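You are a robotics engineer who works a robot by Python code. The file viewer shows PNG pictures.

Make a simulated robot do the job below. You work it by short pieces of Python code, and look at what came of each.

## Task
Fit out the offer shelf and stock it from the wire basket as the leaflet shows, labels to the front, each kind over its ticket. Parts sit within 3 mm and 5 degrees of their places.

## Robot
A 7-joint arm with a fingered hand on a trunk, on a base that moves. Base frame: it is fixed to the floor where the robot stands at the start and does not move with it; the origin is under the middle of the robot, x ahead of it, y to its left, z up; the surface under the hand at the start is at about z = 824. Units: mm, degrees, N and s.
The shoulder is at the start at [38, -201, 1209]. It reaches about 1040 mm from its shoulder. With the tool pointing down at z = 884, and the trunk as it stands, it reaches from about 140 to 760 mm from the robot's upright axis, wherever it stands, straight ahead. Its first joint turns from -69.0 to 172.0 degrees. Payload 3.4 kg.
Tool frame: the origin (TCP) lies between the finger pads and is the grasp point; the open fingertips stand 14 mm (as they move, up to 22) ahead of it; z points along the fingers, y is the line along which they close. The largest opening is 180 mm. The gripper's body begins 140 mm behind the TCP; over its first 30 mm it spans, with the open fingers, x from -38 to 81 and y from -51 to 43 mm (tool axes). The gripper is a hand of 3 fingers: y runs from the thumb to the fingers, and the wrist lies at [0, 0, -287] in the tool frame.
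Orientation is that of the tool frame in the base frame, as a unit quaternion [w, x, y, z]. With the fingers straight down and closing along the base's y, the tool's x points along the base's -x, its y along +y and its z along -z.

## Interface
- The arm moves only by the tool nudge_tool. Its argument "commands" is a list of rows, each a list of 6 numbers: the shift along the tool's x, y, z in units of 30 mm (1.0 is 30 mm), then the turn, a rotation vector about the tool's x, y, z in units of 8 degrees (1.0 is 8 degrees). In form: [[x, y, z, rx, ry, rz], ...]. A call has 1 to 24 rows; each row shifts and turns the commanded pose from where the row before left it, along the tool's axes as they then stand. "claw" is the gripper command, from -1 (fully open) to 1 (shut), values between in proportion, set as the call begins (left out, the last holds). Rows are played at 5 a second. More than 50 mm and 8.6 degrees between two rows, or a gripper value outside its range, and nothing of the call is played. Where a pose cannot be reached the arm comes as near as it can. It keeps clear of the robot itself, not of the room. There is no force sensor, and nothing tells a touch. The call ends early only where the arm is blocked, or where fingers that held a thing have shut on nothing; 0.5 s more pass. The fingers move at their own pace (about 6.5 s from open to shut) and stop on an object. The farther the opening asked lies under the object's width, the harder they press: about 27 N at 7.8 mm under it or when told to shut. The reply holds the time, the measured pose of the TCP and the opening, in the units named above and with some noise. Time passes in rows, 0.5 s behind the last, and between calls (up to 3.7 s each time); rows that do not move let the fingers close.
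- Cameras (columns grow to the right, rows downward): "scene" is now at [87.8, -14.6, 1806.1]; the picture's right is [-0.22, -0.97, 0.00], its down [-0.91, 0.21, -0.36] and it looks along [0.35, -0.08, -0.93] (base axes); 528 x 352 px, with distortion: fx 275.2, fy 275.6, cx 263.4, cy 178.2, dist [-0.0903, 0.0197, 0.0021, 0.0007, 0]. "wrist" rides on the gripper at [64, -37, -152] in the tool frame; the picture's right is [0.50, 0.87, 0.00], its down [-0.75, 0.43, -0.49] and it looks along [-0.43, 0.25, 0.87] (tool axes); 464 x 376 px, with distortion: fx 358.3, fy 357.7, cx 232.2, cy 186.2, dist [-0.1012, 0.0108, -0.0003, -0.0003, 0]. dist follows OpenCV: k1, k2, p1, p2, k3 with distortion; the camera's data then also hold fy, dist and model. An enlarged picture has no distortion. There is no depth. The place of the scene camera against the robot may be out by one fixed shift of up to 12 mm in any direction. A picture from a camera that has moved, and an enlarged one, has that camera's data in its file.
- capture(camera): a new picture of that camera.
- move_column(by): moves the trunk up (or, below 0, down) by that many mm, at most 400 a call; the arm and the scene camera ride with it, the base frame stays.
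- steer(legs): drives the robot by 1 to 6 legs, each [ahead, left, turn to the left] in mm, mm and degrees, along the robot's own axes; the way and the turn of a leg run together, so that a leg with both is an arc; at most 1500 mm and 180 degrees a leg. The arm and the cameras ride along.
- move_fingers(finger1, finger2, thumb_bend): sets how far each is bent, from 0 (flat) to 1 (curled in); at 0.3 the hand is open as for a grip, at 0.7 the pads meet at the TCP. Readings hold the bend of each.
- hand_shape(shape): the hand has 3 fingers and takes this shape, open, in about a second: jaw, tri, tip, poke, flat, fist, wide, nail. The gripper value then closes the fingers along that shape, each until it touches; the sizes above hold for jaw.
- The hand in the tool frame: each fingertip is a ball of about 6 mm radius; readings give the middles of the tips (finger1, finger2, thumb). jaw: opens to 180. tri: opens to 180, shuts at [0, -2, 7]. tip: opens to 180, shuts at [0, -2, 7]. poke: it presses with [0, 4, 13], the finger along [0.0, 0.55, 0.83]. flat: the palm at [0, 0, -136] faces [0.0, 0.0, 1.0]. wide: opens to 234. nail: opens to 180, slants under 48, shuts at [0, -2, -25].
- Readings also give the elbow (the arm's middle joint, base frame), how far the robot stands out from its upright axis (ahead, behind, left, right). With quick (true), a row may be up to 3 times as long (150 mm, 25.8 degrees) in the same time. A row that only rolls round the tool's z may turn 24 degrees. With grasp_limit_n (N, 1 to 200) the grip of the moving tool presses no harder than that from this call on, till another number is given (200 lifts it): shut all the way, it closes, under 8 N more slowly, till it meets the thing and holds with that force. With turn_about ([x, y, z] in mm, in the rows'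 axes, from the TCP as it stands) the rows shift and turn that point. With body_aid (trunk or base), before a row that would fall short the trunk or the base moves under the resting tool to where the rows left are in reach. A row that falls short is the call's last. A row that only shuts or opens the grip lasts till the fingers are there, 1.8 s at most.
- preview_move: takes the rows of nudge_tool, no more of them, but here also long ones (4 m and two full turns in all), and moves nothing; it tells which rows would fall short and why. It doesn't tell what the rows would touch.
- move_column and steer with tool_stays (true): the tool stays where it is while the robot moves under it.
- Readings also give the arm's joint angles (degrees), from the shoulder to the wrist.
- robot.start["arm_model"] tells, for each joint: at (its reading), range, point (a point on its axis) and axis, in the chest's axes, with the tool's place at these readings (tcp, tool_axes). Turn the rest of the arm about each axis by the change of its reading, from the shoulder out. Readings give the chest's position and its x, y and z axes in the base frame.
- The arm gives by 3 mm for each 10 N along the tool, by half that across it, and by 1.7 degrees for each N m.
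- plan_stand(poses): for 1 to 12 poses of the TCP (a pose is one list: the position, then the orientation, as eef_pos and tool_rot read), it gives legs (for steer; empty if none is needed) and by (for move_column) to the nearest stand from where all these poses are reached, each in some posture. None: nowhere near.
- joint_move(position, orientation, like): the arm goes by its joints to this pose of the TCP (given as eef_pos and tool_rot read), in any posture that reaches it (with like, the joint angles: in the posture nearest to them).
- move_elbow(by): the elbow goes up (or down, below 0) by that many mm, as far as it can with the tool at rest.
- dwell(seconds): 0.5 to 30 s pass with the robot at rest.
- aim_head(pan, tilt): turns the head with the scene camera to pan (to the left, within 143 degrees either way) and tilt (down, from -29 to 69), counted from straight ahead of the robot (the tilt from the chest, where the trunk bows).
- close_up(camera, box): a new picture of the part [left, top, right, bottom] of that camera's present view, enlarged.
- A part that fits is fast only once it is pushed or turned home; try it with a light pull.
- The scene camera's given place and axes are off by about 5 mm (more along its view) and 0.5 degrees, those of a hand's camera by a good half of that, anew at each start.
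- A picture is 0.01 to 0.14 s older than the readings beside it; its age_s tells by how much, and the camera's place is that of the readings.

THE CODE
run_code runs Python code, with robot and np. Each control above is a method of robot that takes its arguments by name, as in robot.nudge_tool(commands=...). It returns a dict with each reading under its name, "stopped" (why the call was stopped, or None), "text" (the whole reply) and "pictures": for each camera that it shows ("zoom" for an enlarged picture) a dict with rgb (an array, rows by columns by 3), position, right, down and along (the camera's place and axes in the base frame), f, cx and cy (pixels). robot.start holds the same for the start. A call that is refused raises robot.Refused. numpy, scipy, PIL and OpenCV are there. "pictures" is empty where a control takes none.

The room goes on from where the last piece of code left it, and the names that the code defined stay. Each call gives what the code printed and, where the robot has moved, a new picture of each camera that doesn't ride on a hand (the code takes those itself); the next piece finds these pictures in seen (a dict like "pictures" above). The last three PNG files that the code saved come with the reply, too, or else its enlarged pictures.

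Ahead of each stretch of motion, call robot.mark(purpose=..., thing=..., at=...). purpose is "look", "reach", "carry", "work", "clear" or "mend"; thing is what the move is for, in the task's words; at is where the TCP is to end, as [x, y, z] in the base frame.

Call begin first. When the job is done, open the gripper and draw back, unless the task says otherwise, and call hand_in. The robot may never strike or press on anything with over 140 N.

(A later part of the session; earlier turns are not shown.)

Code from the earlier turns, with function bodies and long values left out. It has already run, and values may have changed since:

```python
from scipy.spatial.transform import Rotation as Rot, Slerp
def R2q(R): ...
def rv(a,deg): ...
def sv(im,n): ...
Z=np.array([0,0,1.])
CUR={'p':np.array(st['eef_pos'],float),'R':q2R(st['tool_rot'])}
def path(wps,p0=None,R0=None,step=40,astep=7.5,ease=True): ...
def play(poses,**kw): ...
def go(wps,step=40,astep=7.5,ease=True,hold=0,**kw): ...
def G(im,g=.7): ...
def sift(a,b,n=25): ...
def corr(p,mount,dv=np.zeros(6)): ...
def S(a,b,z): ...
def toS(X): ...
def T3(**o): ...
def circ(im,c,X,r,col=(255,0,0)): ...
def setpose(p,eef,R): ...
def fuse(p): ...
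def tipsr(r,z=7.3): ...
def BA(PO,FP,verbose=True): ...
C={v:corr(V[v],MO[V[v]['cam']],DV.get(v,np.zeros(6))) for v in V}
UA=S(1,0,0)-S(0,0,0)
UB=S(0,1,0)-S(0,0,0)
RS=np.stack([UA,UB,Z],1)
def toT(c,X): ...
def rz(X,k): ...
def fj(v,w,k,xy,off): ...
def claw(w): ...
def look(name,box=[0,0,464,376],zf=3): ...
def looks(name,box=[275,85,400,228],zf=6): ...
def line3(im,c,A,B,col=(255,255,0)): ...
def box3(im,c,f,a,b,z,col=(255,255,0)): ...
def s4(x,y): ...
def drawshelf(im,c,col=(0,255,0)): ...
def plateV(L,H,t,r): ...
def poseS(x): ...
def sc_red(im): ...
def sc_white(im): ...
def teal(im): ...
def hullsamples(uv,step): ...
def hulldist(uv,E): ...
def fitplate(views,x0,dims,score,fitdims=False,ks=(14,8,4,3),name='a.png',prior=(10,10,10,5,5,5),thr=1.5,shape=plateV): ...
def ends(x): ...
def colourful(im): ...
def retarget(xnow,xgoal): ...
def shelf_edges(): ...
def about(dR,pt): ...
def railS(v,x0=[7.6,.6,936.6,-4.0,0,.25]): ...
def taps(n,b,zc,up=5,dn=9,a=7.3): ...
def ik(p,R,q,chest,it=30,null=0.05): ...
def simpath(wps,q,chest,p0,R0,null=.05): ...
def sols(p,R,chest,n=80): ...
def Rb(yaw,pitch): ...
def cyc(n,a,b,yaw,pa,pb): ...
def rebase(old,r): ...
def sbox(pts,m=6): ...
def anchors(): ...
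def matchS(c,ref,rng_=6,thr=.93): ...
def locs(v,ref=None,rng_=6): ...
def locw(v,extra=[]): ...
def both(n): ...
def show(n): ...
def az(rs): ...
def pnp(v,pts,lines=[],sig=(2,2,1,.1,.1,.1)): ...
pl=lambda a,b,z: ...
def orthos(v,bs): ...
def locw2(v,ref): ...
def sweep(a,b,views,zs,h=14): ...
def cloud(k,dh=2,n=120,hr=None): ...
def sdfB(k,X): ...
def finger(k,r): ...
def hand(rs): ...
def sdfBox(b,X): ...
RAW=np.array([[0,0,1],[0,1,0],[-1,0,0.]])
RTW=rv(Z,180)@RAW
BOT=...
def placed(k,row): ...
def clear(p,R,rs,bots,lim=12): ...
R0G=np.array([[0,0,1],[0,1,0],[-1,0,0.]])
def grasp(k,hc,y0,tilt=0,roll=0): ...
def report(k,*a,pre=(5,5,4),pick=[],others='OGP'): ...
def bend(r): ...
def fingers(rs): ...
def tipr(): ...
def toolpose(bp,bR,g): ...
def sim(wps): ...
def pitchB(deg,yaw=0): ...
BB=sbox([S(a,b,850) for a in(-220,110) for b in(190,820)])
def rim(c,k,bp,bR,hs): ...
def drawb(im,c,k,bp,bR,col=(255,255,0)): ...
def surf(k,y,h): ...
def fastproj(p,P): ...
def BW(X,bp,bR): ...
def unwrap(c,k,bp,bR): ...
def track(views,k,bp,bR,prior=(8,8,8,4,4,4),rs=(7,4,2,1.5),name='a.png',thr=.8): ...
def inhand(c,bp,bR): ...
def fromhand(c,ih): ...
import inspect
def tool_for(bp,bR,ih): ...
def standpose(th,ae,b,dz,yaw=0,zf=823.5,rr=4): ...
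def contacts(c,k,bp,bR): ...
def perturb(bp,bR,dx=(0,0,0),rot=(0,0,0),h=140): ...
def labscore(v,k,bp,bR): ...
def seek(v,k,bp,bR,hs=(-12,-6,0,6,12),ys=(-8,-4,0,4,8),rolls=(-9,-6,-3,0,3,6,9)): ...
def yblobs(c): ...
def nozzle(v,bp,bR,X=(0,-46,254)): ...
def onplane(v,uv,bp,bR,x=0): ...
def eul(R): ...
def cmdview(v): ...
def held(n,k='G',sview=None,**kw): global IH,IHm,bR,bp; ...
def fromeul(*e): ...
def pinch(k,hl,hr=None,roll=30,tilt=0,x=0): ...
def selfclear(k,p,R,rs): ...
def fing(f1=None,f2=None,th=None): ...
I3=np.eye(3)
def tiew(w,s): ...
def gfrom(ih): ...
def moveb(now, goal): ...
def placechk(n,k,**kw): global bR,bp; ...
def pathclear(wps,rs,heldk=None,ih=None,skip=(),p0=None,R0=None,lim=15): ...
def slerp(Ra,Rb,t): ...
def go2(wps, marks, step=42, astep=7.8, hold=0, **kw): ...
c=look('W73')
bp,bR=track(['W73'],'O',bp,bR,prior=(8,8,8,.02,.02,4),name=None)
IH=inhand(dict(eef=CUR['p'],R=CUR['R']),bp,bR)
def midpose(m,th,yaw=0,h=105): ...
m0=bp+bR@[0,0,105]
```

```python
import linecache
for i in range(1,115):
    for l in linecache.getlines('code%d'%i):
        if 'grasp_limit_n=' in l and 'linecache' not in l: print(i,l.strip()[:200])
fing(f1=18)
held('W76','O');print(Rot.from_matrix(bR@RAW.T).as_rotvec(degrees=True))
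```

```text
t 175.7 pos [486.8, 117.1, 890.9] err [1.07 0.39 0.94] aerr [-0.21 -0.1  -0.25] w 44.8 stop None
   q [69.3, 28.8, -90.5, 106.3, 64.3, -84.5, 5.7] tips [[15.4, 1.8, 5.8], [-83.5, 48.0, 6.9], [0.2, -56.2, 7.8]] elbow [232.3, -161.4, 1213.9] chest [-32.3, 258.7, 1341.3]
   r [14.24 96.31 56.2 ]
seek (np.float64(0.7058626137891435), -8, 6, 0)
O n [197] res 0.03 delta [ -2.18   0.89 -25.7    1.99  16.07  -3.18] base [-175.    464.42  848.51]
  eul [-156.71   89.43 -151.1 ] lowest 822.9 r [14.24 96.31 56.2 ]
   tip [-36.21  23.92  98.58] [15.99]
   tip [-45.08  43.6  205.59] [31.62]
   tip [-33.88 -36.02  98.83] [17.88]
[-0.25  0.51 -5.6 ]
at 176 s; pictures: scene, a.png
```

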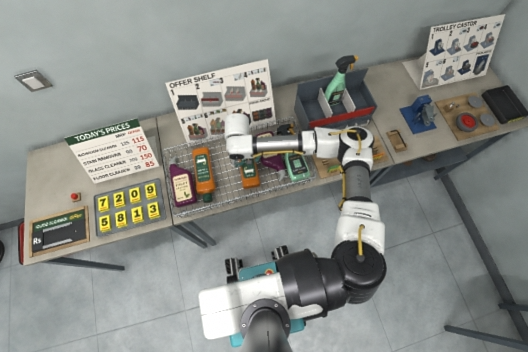

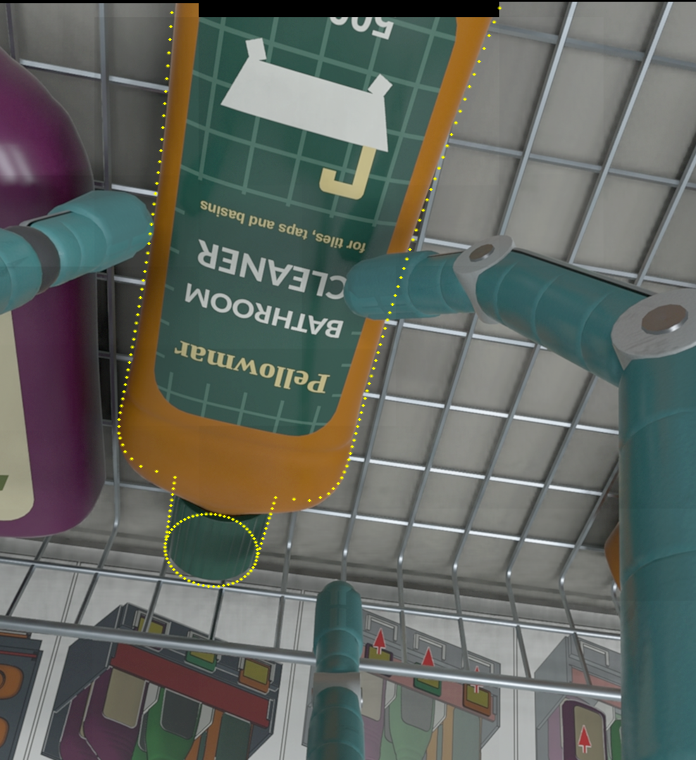

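```python
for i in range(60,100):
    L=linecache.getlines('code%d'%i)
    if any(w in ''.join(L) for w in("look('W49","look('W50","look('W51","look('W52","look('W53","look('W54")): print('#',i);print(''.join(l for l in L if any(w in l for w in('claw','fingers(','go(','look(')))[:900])
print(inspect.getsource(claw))
def flat(n,b_,R_):
    k,b0,R0_=BOT[n];base=RAW if R_[0,2]>0 else RTW;yaw=Rot.from_matrix(R_@base.T).as_rotvec(degrees=True)[2];Rn=rv(Z,yaw)@base;m=b_+R_@[0,0,90];BOT[n]=(k,m-Rn@[0,0,90],Rn);print(n,BOT[n][1],yaw)
flat('O2',bp,bR)
def jaw(k,hc,y0,tilt=0,roll=0,x=0):
    R=rv([0,1,0],tilt)@rv([1,0,0],roll)@R0G;p=np.array([x,y0,hc])-R@[0,0,7.3];rs=[];tips=[]
    for i in range(3):
        for r in np.arange(100,4,-.5):
            X,rad=finger(i,r);d=sdfB(k,X@R.T+p)-rad
            if d.min()<0:break
        rs.append(r);tips.append(np.r_[X[0]@R.T+p,d.argmin()])
    return p,R,np.array(rs),np.array(tips)
for a in [(134,14.5,3,-1,7),(136,14.5,2,-1,7),(132,14.5,4,-1,8)]:
    g=jaw('O',*a);print(a,g[2],g[3].round(0).tolist())
    print('  r',clear(g[0]+placed('O','r')[1],g[1],[66]*3,{'G1':BOT['G1']},lim=20),'f',clear(g[0]+placed('O','f')[1],g[1],[66]*3,{'G':placed('G','f'),'O':placed('O','r')},lim=20),selfclear('O',g[0],g[1],[66]*3))
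```

```text
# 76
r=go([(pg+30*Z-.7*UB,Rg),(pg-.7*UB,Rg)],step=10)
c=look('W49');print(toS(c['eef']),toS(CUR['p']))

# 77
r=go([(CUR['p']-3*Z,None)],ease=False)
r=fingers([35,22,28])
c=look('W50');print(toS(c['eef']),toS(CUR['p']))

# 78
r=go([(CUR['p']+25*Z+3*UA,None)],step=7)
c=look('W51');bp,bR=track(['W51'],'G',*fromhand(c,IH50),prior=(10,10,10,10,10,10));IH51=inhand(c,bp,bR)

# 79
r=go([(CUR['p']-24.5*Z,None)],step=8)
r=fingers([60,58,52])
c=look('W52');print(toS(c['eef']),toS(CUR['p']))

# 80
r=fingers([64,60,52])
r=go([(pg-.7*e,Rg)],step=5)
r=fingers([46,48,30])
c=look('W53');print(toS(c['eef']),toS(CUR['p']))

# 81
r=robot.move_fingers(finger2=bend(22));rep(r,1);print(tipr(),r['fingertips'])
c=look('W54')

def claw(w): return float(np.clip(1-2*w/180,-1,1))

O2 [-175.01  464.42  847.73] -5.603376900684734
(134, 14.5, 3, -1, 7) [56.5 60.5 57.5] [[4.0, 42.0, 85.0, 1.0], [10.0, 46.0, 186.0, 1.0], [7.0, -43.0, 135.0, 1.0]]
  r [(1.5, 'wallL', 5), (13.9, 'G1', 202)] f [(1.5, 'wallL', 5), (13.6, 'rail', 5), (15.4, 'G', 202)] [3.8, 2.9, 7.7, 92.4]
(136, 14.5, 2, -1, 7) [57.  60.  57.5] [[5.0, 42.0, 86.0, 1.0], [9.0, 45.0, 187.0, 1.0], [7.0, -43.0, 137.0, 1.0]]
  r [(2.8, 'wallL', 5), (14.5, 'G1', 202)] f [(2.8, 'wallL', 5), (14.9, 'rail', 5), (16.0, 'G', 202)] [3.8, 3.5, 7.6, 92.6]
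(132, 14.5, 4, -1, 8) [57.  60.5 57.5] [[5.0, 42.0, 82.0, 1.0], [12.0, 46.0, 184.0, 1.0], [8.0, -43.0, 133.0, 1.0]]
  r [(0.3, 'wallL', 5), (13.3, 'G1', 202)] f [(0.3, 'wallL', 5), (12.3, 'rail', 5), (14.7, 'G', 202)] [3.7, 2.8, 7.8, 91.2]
at 176 s; pictures: none, as the robot has not moved
```

```python
gO=jaw('O',137,14.5,2,-1,7)
pg,Rg=toolpose(*BOT['O2'][1:],gO);ey=RS@BOT['O2'][2][:,1];pg=pg+ey*1.5
robot.mark(purpose='mend',thing='bathroom cleaner bottle',at=pg.round(0).tolist())
print(toS(pg),toS(CUR['p']))
go([(pg+Z*42,Rg)],step=10,astep=5,claw=claw(90),hold=1)
c=look('W77');print(tipr())
bp,bR=track(['W77'],'O',*BOT['O2'][1:],prior=(8,8,8,.02,.02,4));contacts(c,'O',bp,bR)
```

```text
[-36.85 466.94 848.03] [-61.74 470.81 889.96]
t 177.5 pos [509.1, 109.2, 890.6] err [-0.66  0.07  0.57] aerr [-0.18 -0.24 -0.2 ] w 89.2 stop None
   q [71.9, 25.2, -89.7, 95.2, 73.9, -84.8, -18.0] tips [[43.7, 25.0, 7.5], [-44.5, 26.3, 6.7], [0.2, -51.0, 7.2]] elbow [249.5, -139.1, 1227.8] chest [-32.0, 258.8, 1341.3]
[50.35 51.69 51.  ]
O n [178] res 0.02 delta [-1.41 -0.33  0.05 -0.    0.   -0.09] base [-176.4   464.23  847.79]
   tip [-36.56  40.58  93.64] [22.51]
   tip [-34.89  43.27 181.8 ] [19.56]
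   tip [-35.83 -34.72 138.33] [18.16]
at 177 s; pictures: scene, a.png
```

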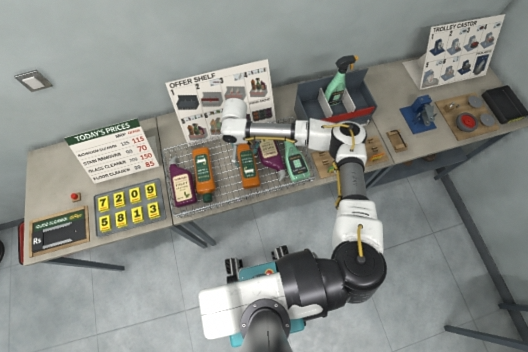

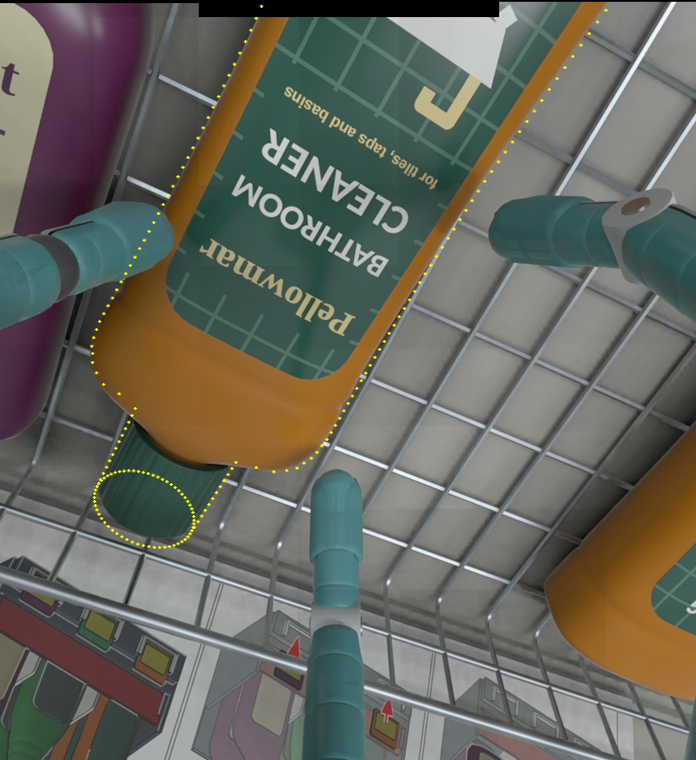

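```python
def clawr(r): return claw(2*(r-6))
flat('O2',bp,bR)
ps=[(CUR['p'].copy(),CUR['R'])]+path([(pg-UA*.8-Z*.5,Rg)],step=14)
play(ps,claw=clawr(67))
c=look('W78');print(tipr())
bp,bR=track(['W78'],'O',*BOT['O2'][1:],prior=(8,8,8,.02,.02,4));contacts(c,'O',bp,bR)
```

```text
O2 [-176.4   464.23  847.78] -5.692943770602514
t 179.7 pos [509.0, 110.3, 848.5] err [0.03 1.04 0.97] aerr [-0.3  -0.23 -0.08] w 120.9 stop None
   q [69.5, 24.0, -92.3, 91.9, 71.8, -81.0, -19.0] tips [[58.2, 33.4, 6.1], [-57.9, 34.5, 6.9], [0.1, -65.8, 8.7]] elbow [248.1, -129.3, 1208.5] chest [-31.6, 260.7, 1338.4]
[67.1  67.39 65.8 ]
O n [179] res 0.03 delta [ 0.62  0.59  0.32 -0.    0.    0.11] base [-175.8   464.65  848.11]
   tip [ 4.03 49.06 78.  ] [12.81]
   tip [  8.39  51.95 193.99] [13.47]
   tip [  8.13 -49.24 137.53] [12.21]
at 180 s; pictures: scene, a.png
```

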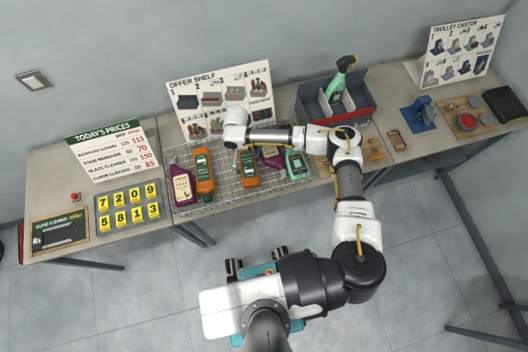

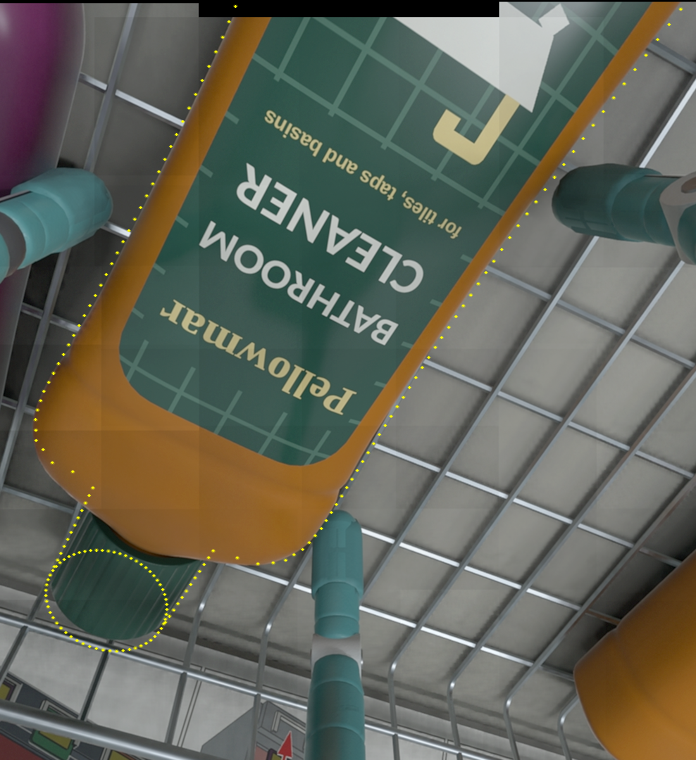

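```python
IHm=inhand(C['W78'],bp,bR)
play([(CUR['p'].copy(),CUR['R'])],claw=1)
held('W79','O');print(Rot.from_matrix(bR@RAW.T).as_rotvec(degrees=True))
```

```text
t 186.4 pos [510.8, 110.0, 849.2] err [1.83 0.74 1.67] aerr [-0.04 -0.03 -0.2 ] w 67.7 stop None
   q [69.5, 24.0, -92.2, 91.9, 71.8, -81.0, -19.0] tips [[2.3, 14.2, 2.6], [-11.6, 12.8, 3.2], [-0.1, -63.4, 6.0]] elbow [248.1, -129.3, 1208.5] chest [-31.3, 262.7, 1340.7]
seek (np.float64(0.856513071221553), -8, 6, 6)
O n [182] res 0.02 delta [-1.47 -1.13  2.97  1.4  -1.33  0.58] base [-168.81  469.37  850.1 ]
  eul [50.89 88.02 62.01] lowest 827.0 r [ 9.09 16.45 63.4 ]
   tip [  6.9   38.16 125.79] [1.65]
   tip [  8.17  38.26 139.72] [1.32]
   tip [  8.14 -38.79 136.55] [2.07]
[  1.65  -1.1  -11.12]
at 186 s; pictures: scene, a.png
```

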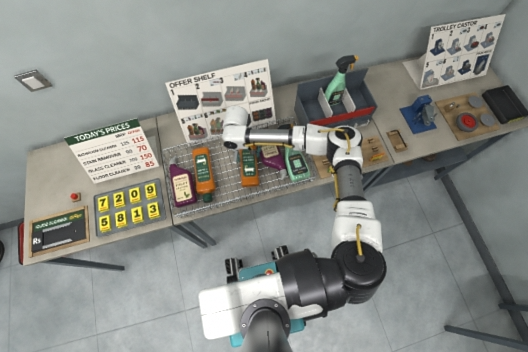

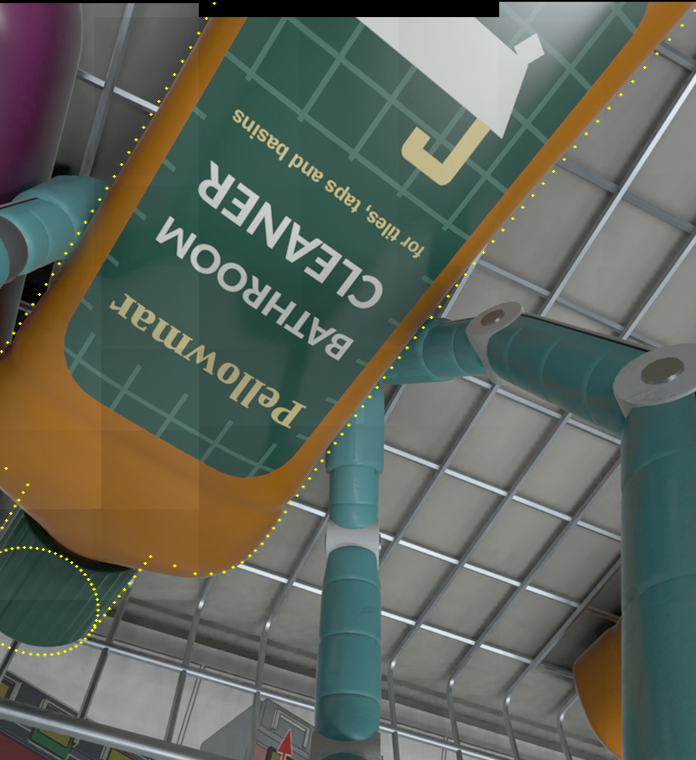

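```python
HT=dict(O=23,G=25,P=24.5)
def standpose(th,ae,b,dz,yaw=0,zf=823.5,rr=4,k='G'):
    bR=pitchB(th,yaw);e=np.array([HT[k]-rr,0,rr])
    return np.array([ae+rr,b,zf+rr+dz])-bR@e,bR
plan=[(80,-162,470,1,-10),(70,-152,471,0.5,-8.5),(60,-140,472,0,-7),(50,-128,472,0,-5.5),(40,-116,472,0,-4),(30,-104,472,1,-3),(20,-92,472,3,-2),(10,-80,471,8,-1),(2,-68,469,18,0)]
wps=[tool_for(*standpose(*a,k='O'),IH) for a in plan]
pathclear(wps,[15,15,63],'O',IH,skip=['O2']);sim(wps)
robot.mark(purpose='carry',thing='bathroom cleaner bottle',at=tool_for(*placed('O','r')[1:],IH)[0].round(0).tolist())
go(wps[:3],step=16,astep=5.5)
held('W80','O')
```

```text
22 steps {'P2': (1.6, 201, 0), 'b-rimB': (11.2, 0, 1), 'b-floor': (1.5, 0, 7), 'b-P2': (2.0, 0, 0)}
0          [ 70.  25. -95.  99.  62. -81. -12.] err 0.0 worst 0.0 elbow [-261.  181. 1214.]
1          [ 71.  27. -99. 108.  51. -81.  -4.] err 0.0 worst 0.0 elbow [-266.  169. 1217.]
2          [  70.   28. -102.  114.   38.  -83.    2.] err 0.0 worst 0.0 elbow [-270.  163. 1214.]
3          [  69.   29. -106.  118.   24.  -86.    7.] err 0.0 worst 0.0 elbow [-276.  159. 1206.]
4          [  68.   29. -111.  120.   10.  -89.   12.] err 0.0 worst 0.0 elbow [-281.  158. 1194.]
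5          [  66.   28. -116.  120.   -4.  -93.   16.] err 0.0 worst 0.0 elbow [-287.  161. 1180.]
6          [  63.   27. -121.  118.  -17.  -97.   20.] err 0.0 worst 0.0 elbow [-292.  167. 1164.]
7          [  61.   26. -126.  114.  -29. -101.   24.] err 0.0 worst 0.0 elbow [-297.  174. 1150.]
8          [  60.   25. -129.  110.  -37. -103.   26.] err 0.0 worst 0.0 elbow [-300.  179. 1142.]
t 189.0 pos [517.5, 124.9, 902.1] err [1.1  1.28 0.24] aerr [-0.13  0.09  0.07] w 67.8 stop None
   q [69.9, 27.8, -101.5, 113.8, 37.3, -84.2, 1.9] tips [[2.3, 14.2, 2.6], [-11.3, 11.6, 2.8], [-0.4, -66.0, 5.7]] elbow [231.6, -151.7, 1212.2] chest [-32.6, 262.2, 1340.4]
O n [160] res 0.03 delta [-0.67 -0.47  1.08  0.12  1.34 -0.07] base [-150.89  472.48  844.76]
  eul [-7.18 61.57 -0.49] lowest 826.4 r [ 9.09 15.59 66.  ]
   tip [  7.25  38.75 125.95] [2.3]
   tip [  7.76  37.64 139.74] [0.74]
   tip [  7.95 -40.74 137.38] [3.89]
at 189 s; pictures: scene, a.png
```

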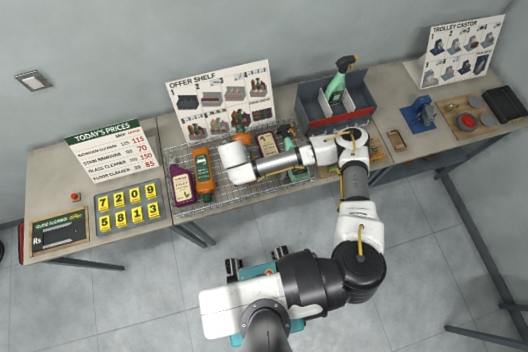

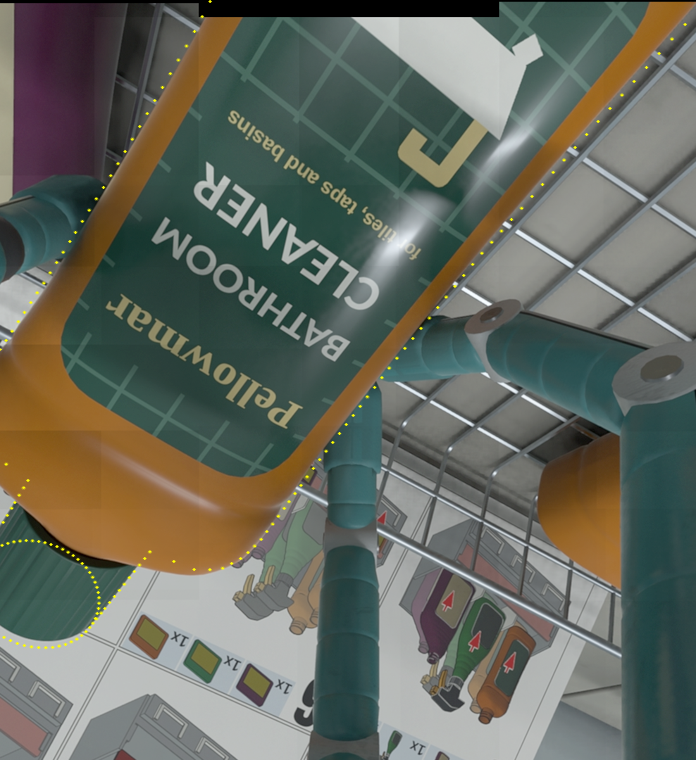

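```python
wps=[tool_for(*standpose(*a,k='O'),IH) for a in [(52,-130,472,8,-6),(45,-122,472,15,-5)]]
go(wps,step=14,astep=5.5,hold=1)
held('W81','O')
```

```text
t 190.9 pos [513.9, 130.6, 941.0] err [ 1.26  0.18 -0.14] aerr [-0.39 -0.17 -0.15] w 67.8 stop None
   q [68.0, 28.5, -107.4, 120.8, 15.5, -90.5, 9.8] tips [[5.5, 11.8, 5.0], [-8.5, 12.3, 3.3], [-0.5, -65.6, 5.6]] elbow [225.9, -156.8, 1200.2] chest [-32.8, 262.2, 1340.3]
seek (np.float64(0.4405587716812119), 0, -6, -6)
O n [143] res 0.03 delta [ 7.93  1.01 -1.65  1.85 -8.97 -2.3 ] base [-119.63  464.66  837.47]
  eul [-5.43 35.97 -2.72] lowest 826.0 r [10.66 13.51 65.6 ]
   tip [  7.94  37.95 125.22] [1.79]
   tip [  8.78  39.43 139.23] [2.69]
   tip [  8.61 -38.86 136.46] [2.22]
at 191 s; pictures: scene, a.png
```

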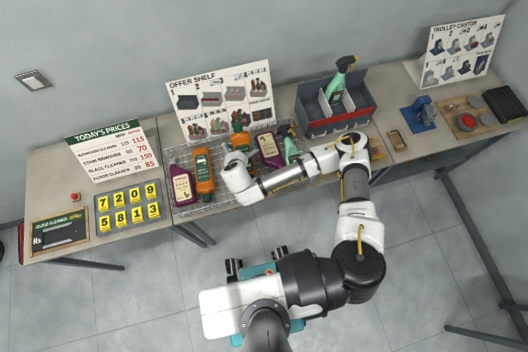

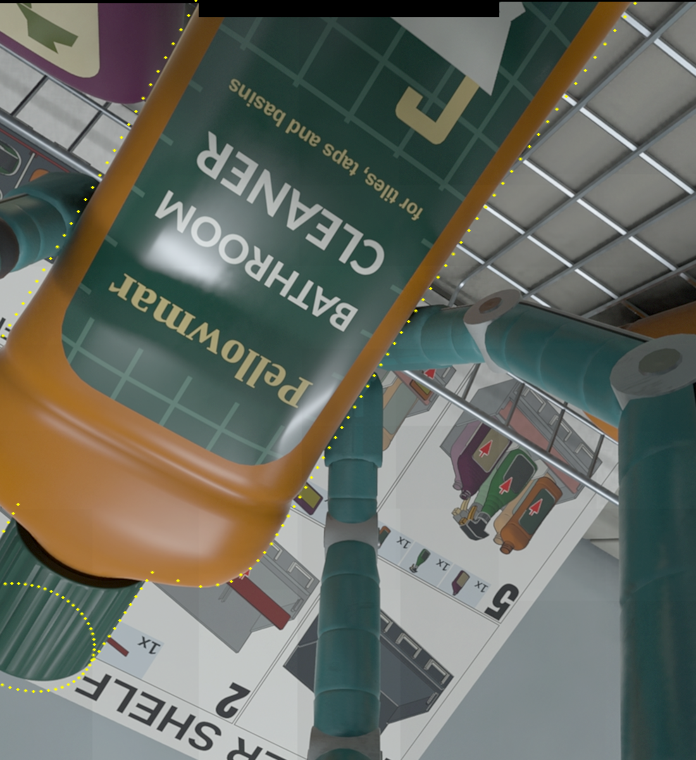

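```python
print(bp+bR@[19,0,4])
wps=[tool_for(*standpose(*a,k='O'),IH) for a in [(27,-98,464,1,-4),(18,-88,464,1.5,-3),(9,-79,464,3,-2),(1,-70,463,10,-1),(-1,-66,460,24,0)]]
go(wps,step=14,astep=5.5,hold=1)
held('W82','O')
```

```text
[-101.97  463.17  829.54]
t 193.3 pos [470.8, 133.7, 979.4] err [0.49 0.1  0.06] aerr [-0.31  0.02 -0.03] w 67.3 stop None
   q [54.9, 30.3, -119.9, 115.4, -39.0, -98.2, 19.9] tips [[5.4, 12.0, 3.5], [-8.8, 10.5, 3.6], [-0.5, -65.6, 5.6]] elbow [174.9, -162.5, 1126.5] chest [-33.6, 260.6, 1339.6]
O n [176] res 0.02 delta [-2.69 -0.12  0.2   0.05  3.13 -0.13] base [-89.6  458.84 846.69]
  eul [ 0.16  2.35 -0.05] lowest 845.9 r [10.68 12.87 65.6 ]
   tip [  7.15  38.36 125.73] [1.92]
   tip [  9.01  37.84 139.88] [1.19]
   tip [  8.85 -38.68 136.83] [2.25]
at 193 s; pictures: scene, a.png
```

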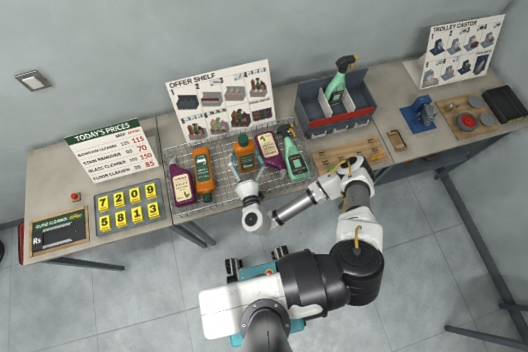

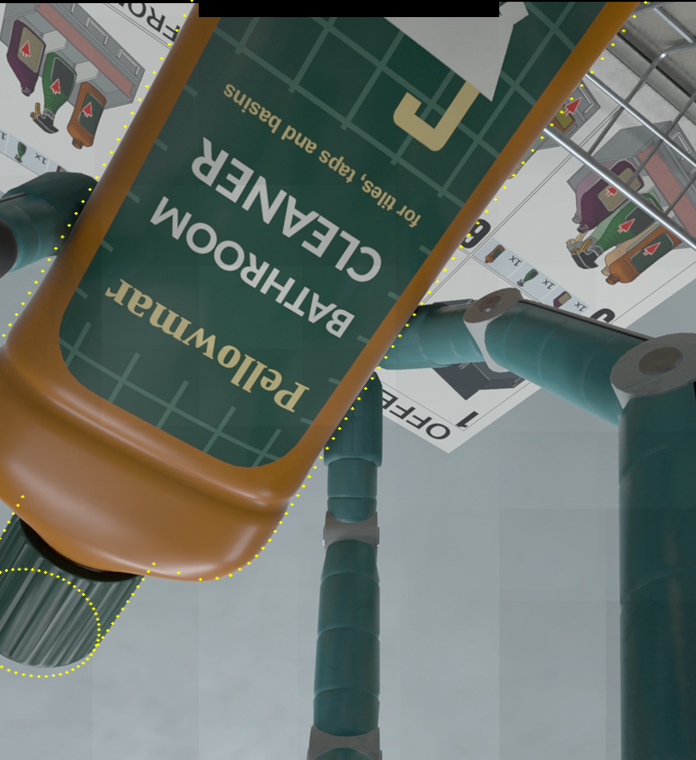

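```python
BOT['G1']=('G',np.array([112.6,0.3,880.]),I3)
wp=[tool_for(np.array(x,float),fromeul(0,p,0),IH) for x,p in [((-80,448,895),1.5),((-50,385,945),.5),((10,275,970),0),((75,165,972),0),((108,117,968),0),((114.5,107,958),0)]]
pathclear(wp,[13,13,65],'O',IH,skip=['O2']);sim(wp)
go(wp,step=40,hold=1)
b1,R1=placechk(83,'O');contacts(C['W83'],'O',b1,R1)
```

```text
39 steps {}
0          [  59.   33. -118.  121.  -37.  -98.   17.] err 0.0 worst 0.0 elbow [-326.  131. 1149.]
1          [  65.   45. -117.  127.  -36.  -90.   17.] err 0.0 worst 0.0 elbow [-349.   69. 1201.]
2          [  73.   61. -116.  123.  -36.  -69.   23.] err 0.0 worst 0.0 elbow [-413.    1. 1261.]
3          [  77.   68. -114.  108.  -40.  -48.   34.] err 0.0 worst 0.0 elbow [-450.  -21. 1286.]
4          [  77.   68. -112.   98.  -45.  -39.   42.] err 0.0 worst 0.0 elbow [-449.  -21. 1288.]
5          [  76.   67. -112.   94.  -48.  -38.   45.] err 0.0 worst 0.0 elbow [-446.  -19. 1284.]
t 197.1 pos [613.2, -243.2, 1094.7] err [-0.72  1.05  3.73] aerr [-0.46  0.02 -0.03] w 67.3 stop None
   q [75.4, 68.0, -110.2, 96.3, -47.0, -38.4, 42.4] tips [[5.4, 12.0, 3.5], [-8.8, 10.5, 3.6], [-0.5, -65.6, 5.6]] elbow [27.8, -308.2, 1286.5] chest [-32.5, 257.2, 1340.8]
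loc S83 11 shift px [-0.87  2.43] res 0.05761809239166382
  tie [ 1.6  -0.47 -0.06]
pred [114.78 106.16 961.42] [ 0.18 -0.06 -0.28]
O n [176] res 0.02 delta [-0.77  0.13  0.13  0.06  1.06 -0.1 ] base [112.36 106.4  961.56]
  wrist eul [ 0.09  0.99 -0.21]
O n [176, 167] res 0.19 delta [ 0.11 -0.15  0.19  0.   -0.31  0.07] base [112.95 106.25 961.75]
  both eul [ 0.15  0.69 -0.21]
   tip [  7.2   38.28 125.7 ] [1.87]
   tip [  8.79  37.77 139.88] [1.14]
   tip [  8.82 -38.75 136.91] [2.31]
at 197 s; pictures: scene, a.png, b.png
```

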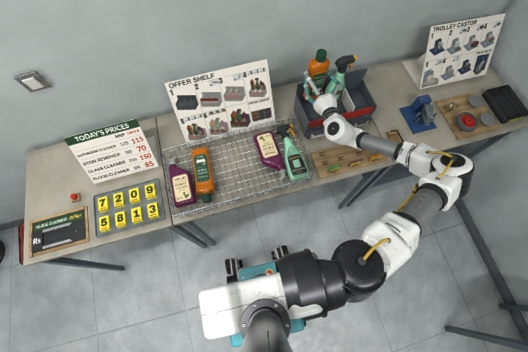

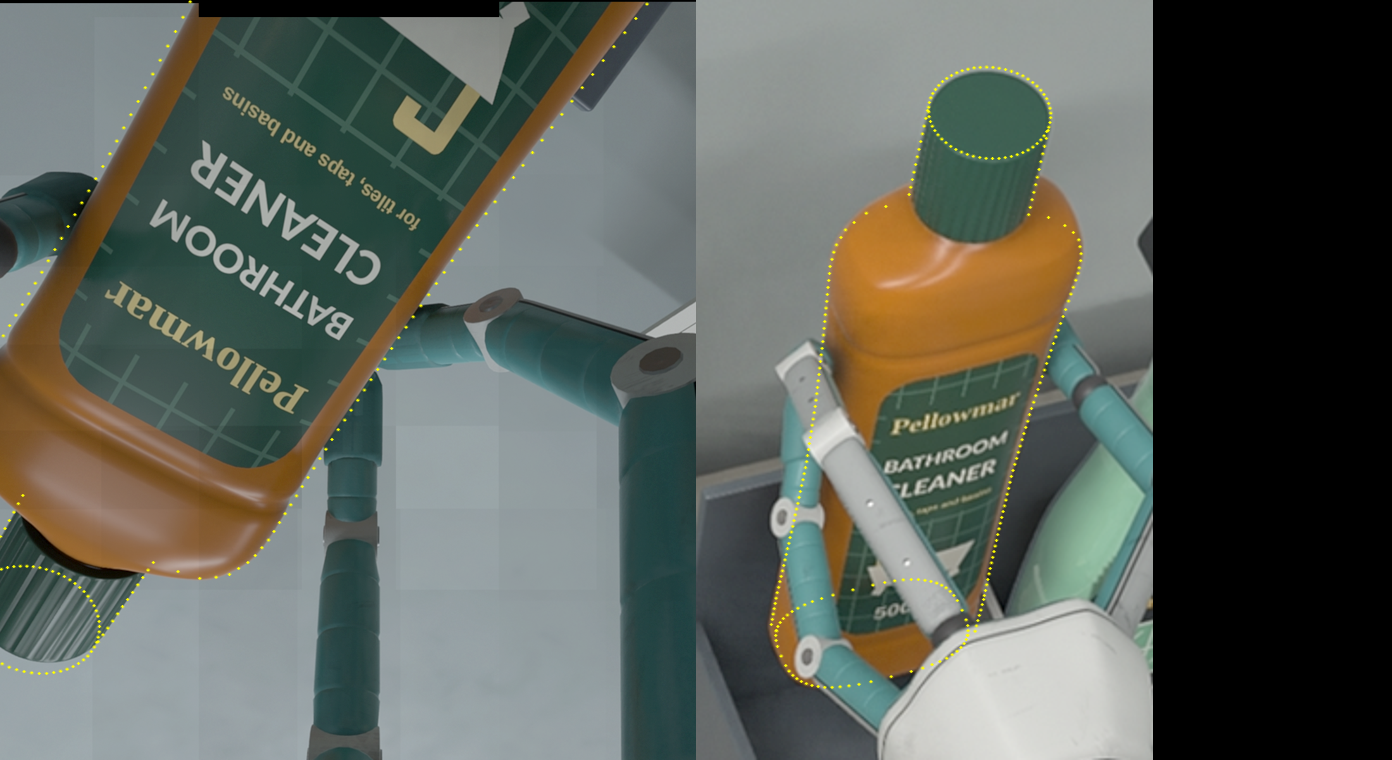

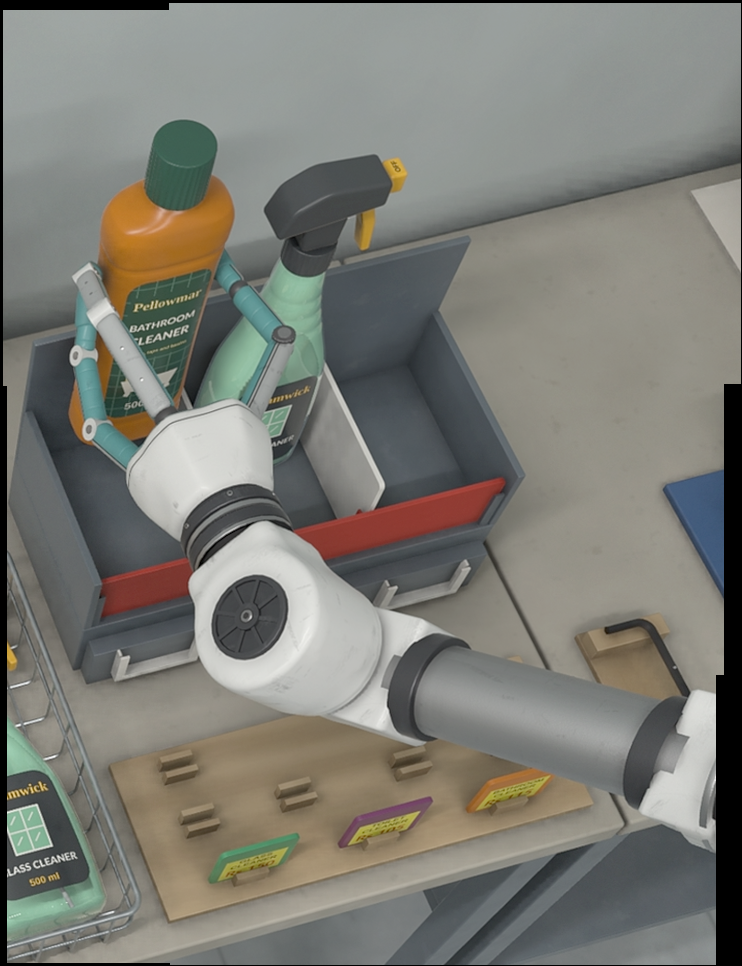

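```python
IHm=inhand(C['W83'],b1,R1)
now=(np.array([113.3,106.2,961.]),fromeul(.1,.6,-.2))
wp=[moveb(now,(np.array([116,106.3,z]),I3)) for z in(945,890,880)]
ps=path(wp[:2],step=24)+path(wp[2:],*wp[1],step=5,ease=False)
play(ps)
b1,R1=placechk(84,'O');contacts(C['W84'],'O',b1,R1)
```

```text
t 198.8 pos [615.8, -242.5, 1013.3] err [0.57 2.31 3.18] aerr [-0.32 -0.28  0.08] w 67.4 stop None
   q [69.0, 61.8, -112.3, 85.8, -57.3, -42.9, 55.3] tips [[5.4, 12.0, 3.5], [-8.8, 10.5, 3.6], [-0.5, -65.6, 5.6]] elbow [60.3, -293.4, 1255.5] chest [-32.5, 257.5, 1340.5]
loc S84 13 shift px [-0.64  2.77] res 0.07239034756969431
  tie [ 1.64 -0.67 -0.31]
pred [116.9  107.7  880.54] [0.16 0.16 0.13]
O n [176] res 0.02 delta [-0.13  0.05  0.2   0.03  0.19  0.1 ] base [116.48 107.8  880.74]
  wrist eul [0.26 0.35 0.17]
O n [177, 165] res 0.18 delta [ 0.96 -0.09  0.32 -0.16  0.07  0.35] base [117.33 107.46 881.06]
  both eul [0.61 0.42 0.01]
   tip [  7.28  38.23 125.5 ] [1.9]
   tip [  8.82  37.73 139.69] [1.17]
   tip [  8.73 -38.79 136.76] [2.27]
at 199 s; pictures: scene, a.png, b.png
```

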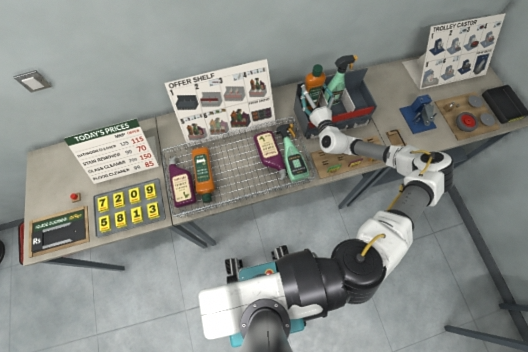

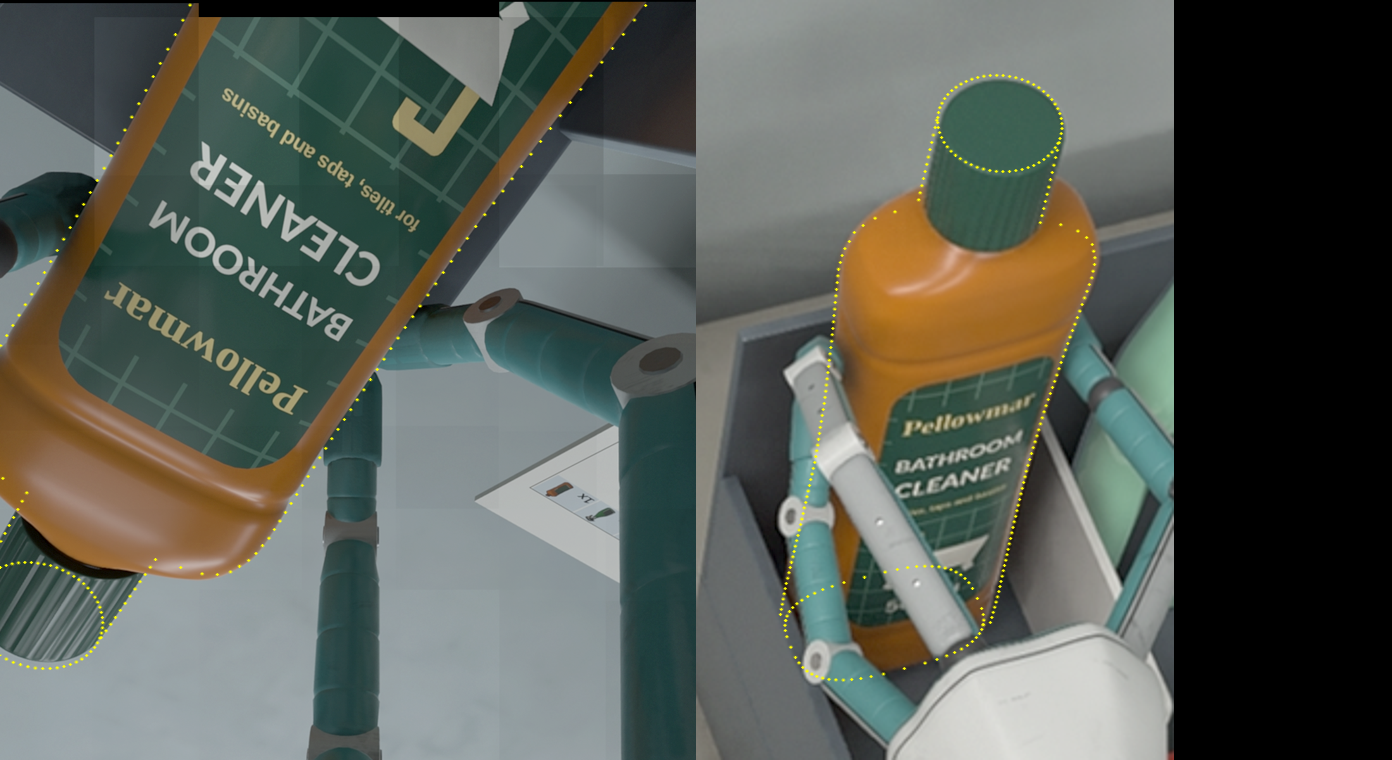

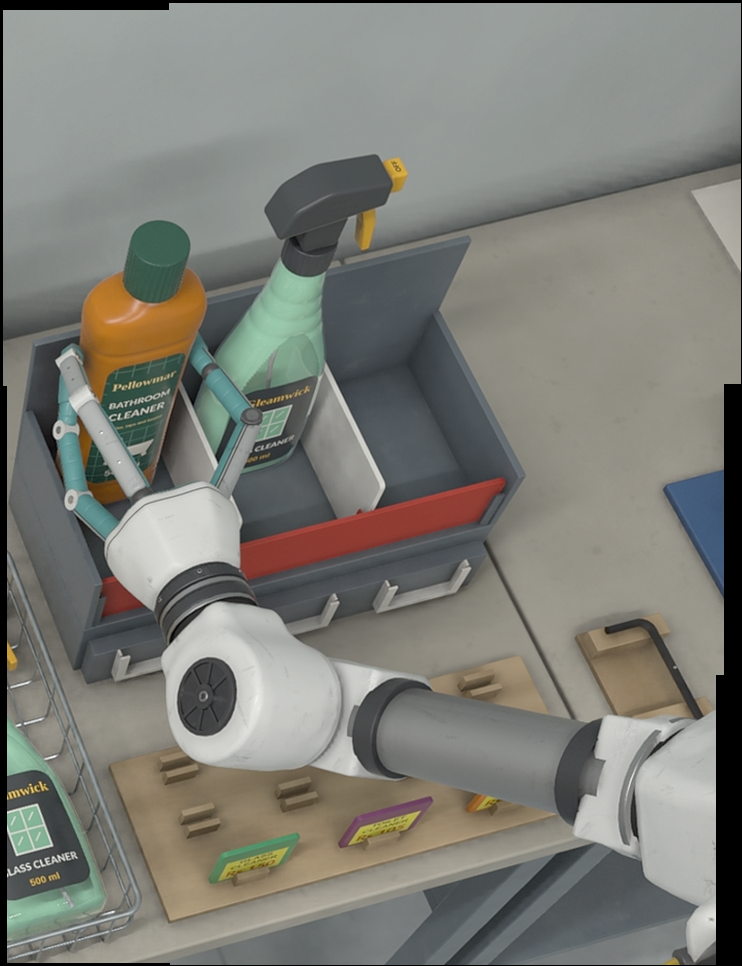

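```python
gp,gR=gfrom(inhand(C['W84'],b1,R1))
BOT['O2']=('O',np.array([115.2,108.2,880.]),I3)
for ro in([50,55,66],[55,55,66],[52,52,76]): print(ro,clear(gp+BOT['O2'][1],gR,ro,{'G1':BOT['G1']},lim=25),selfclear('O',gp,gR,ro))
looks('B84',BB);sv(G(C['B84']['rgb']),'a.png')
for n in['P2','G2']:
    k,b0,R0_=BOT[n];b_,R_=track(['B84'],k,b0,R0_,prior=(8,8,.001,.001,.001,4),name=None);flat(n,b_-[0,1,0],R_)
def near(k,h,tau,x=4,gap=2,rf=10,roll=0):
    R=rv([0,1,0],tau)@rv([1,0,0],roll)@R0G
    for y in np.arange(70,0,-.25):
        p=np.array([x,y,h])-R@[0,0,6]
        if min(selfclear(k,p,R,[rf,rf,96])[:2])<gap: break
    for rt in np.arange(96,10,-.5):
        if selfclear(k,p,R,[rf,rf,rt])[2]<0: break
    return p,R,rt
for h in(108,115,122):
  for tau in(-10,0,10):
    g=near('P',h,tau,x=5,gap=1.5);_,b_,R_=BOT['P2'];print(h,tau,g[0],g[2],clear(b_+R_@g[0],R_@g[1],[10,10,g[2]+6],{'G2':BOT['G2']}))
print([(j['at'],j['range']) for j in robot.start['arm_model']['joints']] if 'joints' in robot.start['arm_model'] else robot.start['arm_model'])
```

```text
[50, 55, 66] [(7.5, 'wallL', 5), (23.3, 'back', 200)] [6.4, 12.5, -4.5, 88.3]
[55, 55, 66] [(5.0, 'wallL', 5), (23.3, 'back', 200)] [8.4, 12.5, -4.5, 88.3]
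[52, 52, 76] [(6.5, 'wallL', 5), (21.3, 'G1', 202), (23.7, 'back', 200)] [7.2, 11.0, 4.2, 88.3]
P n [253] res 0.05 delta [ 0.18 -2.5  -0.   -0.    0.    1.53] base [ 52.05 350.13 849.1 ]
P2 [ 52.05 349.13 849.1 ] 1.1707920959914757
G n [189] res 0.05 delta [ 0.07  0.94  0.    0.   -0.    0.  ] base [-201.62  254.19  847.8 ]
G2 [-201.62  253.19  847.8 ] -0.17030378157394638
108 -10 [ -0.91  48.   106.96] 96.0 [(-1.4, 'G2', 103)]
108 0 [ -1.    47.75 108.  ] 96.0 [(-4.1, 'G2', 103)]
108 10 [ -0.91  48.   109.04] 96.0 [(-8.0, 'G2', 104)]
115 -10 [ -0.91  48.25 113.96] 96.0 [(-4.0, 'G2', 102)]
115 0 [ -1.  48. 115.] 96.0 [(-6.7, 'G2', 103)]
115 10 [ -0.91  48.   116.04] 96.0 [(-9.5, 'G2', 103)]
122 -10 [ -0.91  48.   120.96] 96.0 [(-6.2, 'G2', 102)]
122 0 [ -1.    47.75 122.  ] 96.0 [(-8.6, 'G2', 103)]
122 10 [ -0.91  48.   123.04] 96.0 [(-11.5, 'G2', 103)]
{'at': [115.39, -14.26, -64.41, 69.18, 104.39, -115.18, 1.48], 'range': [[-66.0, 170.0], [-23.0, 147.0], [-147.0, 147.0], [2.0, 144.0], [-164.0, 164.0], [-115.0, 115.0], [-172.0, 172.0]], 'point': [[16.0, -125.5, 0.5], [16.0, -200.4, 0.5], [116.9, -172.0, 48.8], [340.0, -77.5, 170.9], [364.9, 22.7, 228.2], [418.9, 243.0, 334.5], [422.4, 243.0, 279.7]], 'axis': [[0.0, -1.0, 0.0005], [0.4317, -0.0004, -0.902], [0.8742, 0.2464, 0.4183], [-0.2935, -0.4182, 0.8597], [-0.0507, 0.9048, 0.4228], [0.9976, 0.0259, 0.0641], [0.0641, -0.0004, -0.9979]], 'slides': [False, False, False, False, False, False, False], 'tcp': [437.3, 242.9, 47.9], 'tool_axes': [[-0.9979, -0.0001, -0.0641], [0.0, 1.0, -0.0004], [0.0641, -0.0004, -0.9979]]}
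at 199 s; pictures: a.png
```

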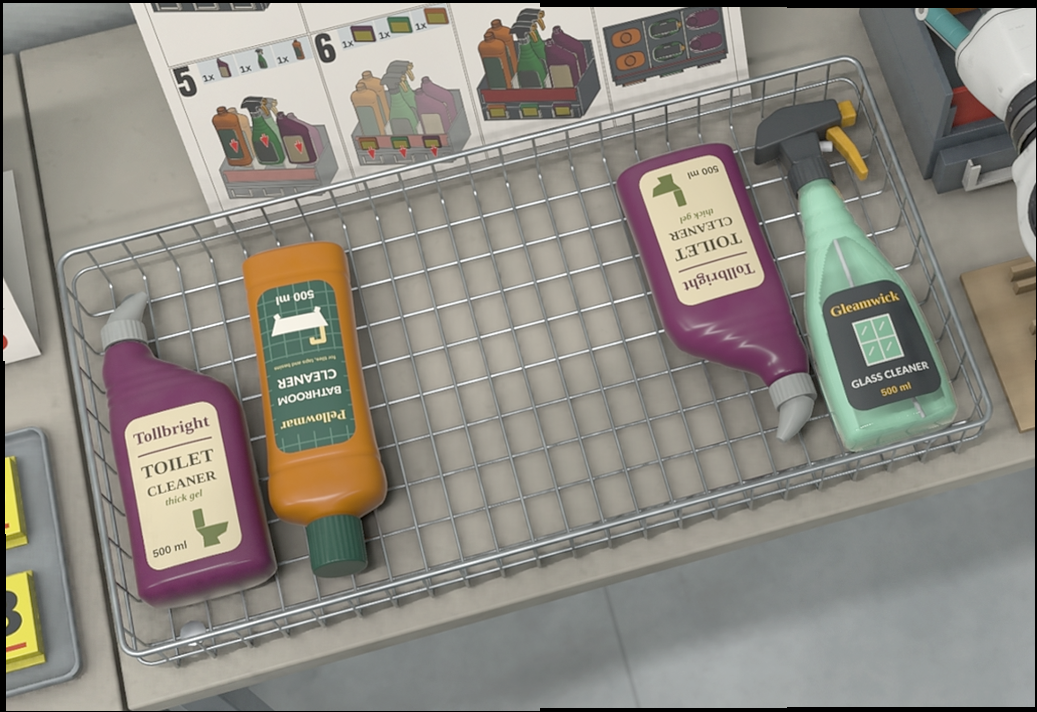

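```python
FLIP=rv([0,0,1],180)
def near(k,h,tau,x=4,gap=2,rf=10,flip=False,lean=0):
    R=rv([0,0,1],lean)@rv([0,1,0],tau)@R0G@(FLIP if flip else I3);s=-1 if flip else 1
    for y in np.arange(70,0,-.25):
        p=np.array([x,s*y,h])-R@[0,0,6]
        if min(selfclear(k,p,R,[rf,rf,96])[:2])<gap: break
    for rt in np.arange(115,10,-.5):
        if sdfB(k,(p+R@[0,-rt,7])[None])[0]<7: break
    return p,R,rt
TT=np.array([[5,26,-24,53,-72],[20,37.5,-26,61,-76],[40,53,-27,72,-81],[60,67,-28,79,-85],[96,88,-29,81,-85],[115,102,-32,88,-88.]])
for h in(102,108,114):
  for tau in(25,40):
    g=near('P',h,tau,x=5,gap=4,rf=20,flip=True);_,b_,R_=BOT['P2'];print(h,tau,g[0],g[2],clear(b_+R_@g[0],R_@g[1],[20,20,g[2]+3],{'G2':BOT['G2'],'P2':BOT['P2']},lim=30))
gP=near('P',108,38,x=5,gap=4,rf=20,flip=True)
pg,Rg=toolpose(*BOT['P2'][1:],gP);p0=toS(CUR['p']);Rc=CUR['R'];print(p0,toS(pg))
wpA=[(S(*(p0+[-8,-5,2])),Rc),(S(*(p0+[-50,-5,10])),Rc),(S(10,200,1020),slerp(Rc,Rg,.3)),(S(-40,320,980),slerp(Rc,Rg,.8)),(pg+Z*75-UB*12,Rg),(pg+Z*45,Rg),(pg,Rg)]
def twpose(th,ae,b,dz,yaw=0,zf=824.5,rr=4,k='P'):
    bR=pitchB(th,180+yaw);e=np.array([HT[k]-rr,0,rr])
    return np.array([ae-rr,b,zf+rr+dz])-bR@e,bR
def gtau(g,dt,x=5):
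    c=g[0]+g[1]@[0,0,6];dR=rv([0,1,0],dt);return c+dR@(g[0]-c),dR@g[1]
gh=(gP[0]+[0,10,0],gP[1])
wpB=[toolpose(*twpose(*a),gh) for a in[(75,40,353,0),(60,20,360,0),(45,-10,370,0),(30,-40,380,0),(24,-55,385,0)]]
g2=gtau(gh,14)
wpC=[toolpose(*midpose(m,th,yaw,108),g2) for m,th,yaw in[((-65,385,960),10,185),((-60,370,1010),10,215),((-55,330,1040),10,250),((-50,250,1060),8,285),((-45,130,1075),5,320),((-30,0,1085),2,350),((20,-90,1085),0,360),((116,-106,1070),0,360),((116,-106,988),0,360)]]
sim(wpA+wpB+wpC)
```

```text
102 25 [ -0.44 -45.5  104.54] 98.0 [(-0.8, 'P2', 202), (6.6, 'floor', 0), (8.6, 'G2', 201)]
102 40 [  0.4  -45.25 105.86] 97.5 [(-1.9, 'P2', 203), (3.0, 'floor', 0), (8.2, 'G2', 202)]
108 25 [ -0.44 -45.5  110.54] 98.0 [(-0.8, 'P2', 202), (6.3, 'G2', 201), (6.6, 'floor', 0)]
108 40 [  0.4  -45.5  111.86] 98.0 [(-1.7, 'P2', 203), (3.0, 'floor', 0), (5.8, 'G2', 202)]
114 25 [ -0.44 -45.5  116.54] 98.0 [(-0.9, 'P2', 202), (4.1, 'G2', 201), (6.6, 'floor', 0)]
114 40 [  0.4  -45.5  117.86] 98.0 [(-1.7, 'P2', 203), (3.0, 'floor', 0), (3.6, 'G2', 202)]
[ 120.6   132.85 1010.12] [-60.55 392.34 848.83]
0          [  69.   63. -112.   86.  -58.  -43.   56.] err 0.0 worst 0.0 elbow [-427.   -7. 1252.]
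1          [  68.   68. -113.   94.  -58.  -45.   54.] err 0.0 worst 0.0 elbow [-459.  -23. 1262.]
2          [  72.   72. -116.  117.  -32.  -48.   26.] err 0.0 worst 0.0 elbow [-478.  -33. 1278.]
3          [  79.   59. -118.  131.    7.  -65.    8.] err 0.0 worst 0.0 elbow [-396.    3. 1281.]
4          [  77.   49. -118.  128.   17.  -69.   10.] err 0.0 worst 0.0 elbow [-343.   46. 1262.]
5          [  74.   46. -119.  125.   13.  -68.   12.] err 0.0 worst 0.0 elbow [-334.   60. 1243.]
6          [  70.   44. -120.  119.    9.  -65.   14.] err 0.0 worst 0.0 elbow [-334.   69. 1220.]
7          [  81.   43. -118.  120.   39.  -64.    3.] err 0.0 worst 0.0 elbow [-310.   75. 1274.]
8          [  88.   38. -114.  114.   69.  -66.  -11.] err 0.0 worst 0.0 elbow [-283.  100. 1315.]
9          [  91.   31. -110.  102.   93.  -73.  -25.] err 0.0 worst 0.0 elbow [-258.  136. 1331.]
10         [  89.   23. -107.   84.  109.  -85.  -36.] err 0.0 worst 0.0 elbow [-233.  187. 1323.]
11         [  88.   19. -106.   76.  114.  -91.  -40.] err 0.0 worst 0.0 elbow [-225.  211. 1314.]
12         [  90.   17. -105.   73.  114.  -95.  -45.] err 0.0 worst 0.0 elbow [-220.  225. 1327.]
13         [  95.   18. -106.   84.  108. -102.  -64.] err 0.0 worst 0.0 elbow [-222.  221. 1361.]
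14         [ 100.   25. -108.  103.   96. -103.  -88.] err 0.0 worst 0.0 elbow [-243.  172. 1390.]
15         [ 105.   42. -115.  122.   77.  -98. -120.] err 0.0 worst 0.0 elbow [-310.   75. 1405.]
16         [ 111.   71. -124.  130.   53.  -80. -169.] err 0.0 worst 0.0 elbow [-464.  -32. 1376.]
17         [ 141.   86. -147.  113.   67.  -51. -172.] err 302.8 worst 302.8 elbow [-565.  -54. 1355.]
18         [ 130.   76. -142.   87.   98.  -39. -172.] err 493.4 worst 493.4 elbow [-509.  -43. 1391.]
19         [  97.   62. -108.   61.  103.  -44. -172.] err 555.0 worst 555.0 elbow [-407.   -8. 1354.]
20         [  78.   59.  -87.   55.   96.  -43. -172.] err 572.9 worst 572.9 elbow [-392.    4. 1293.]
at 199 s; pictures: none, as the robot has not moved
```

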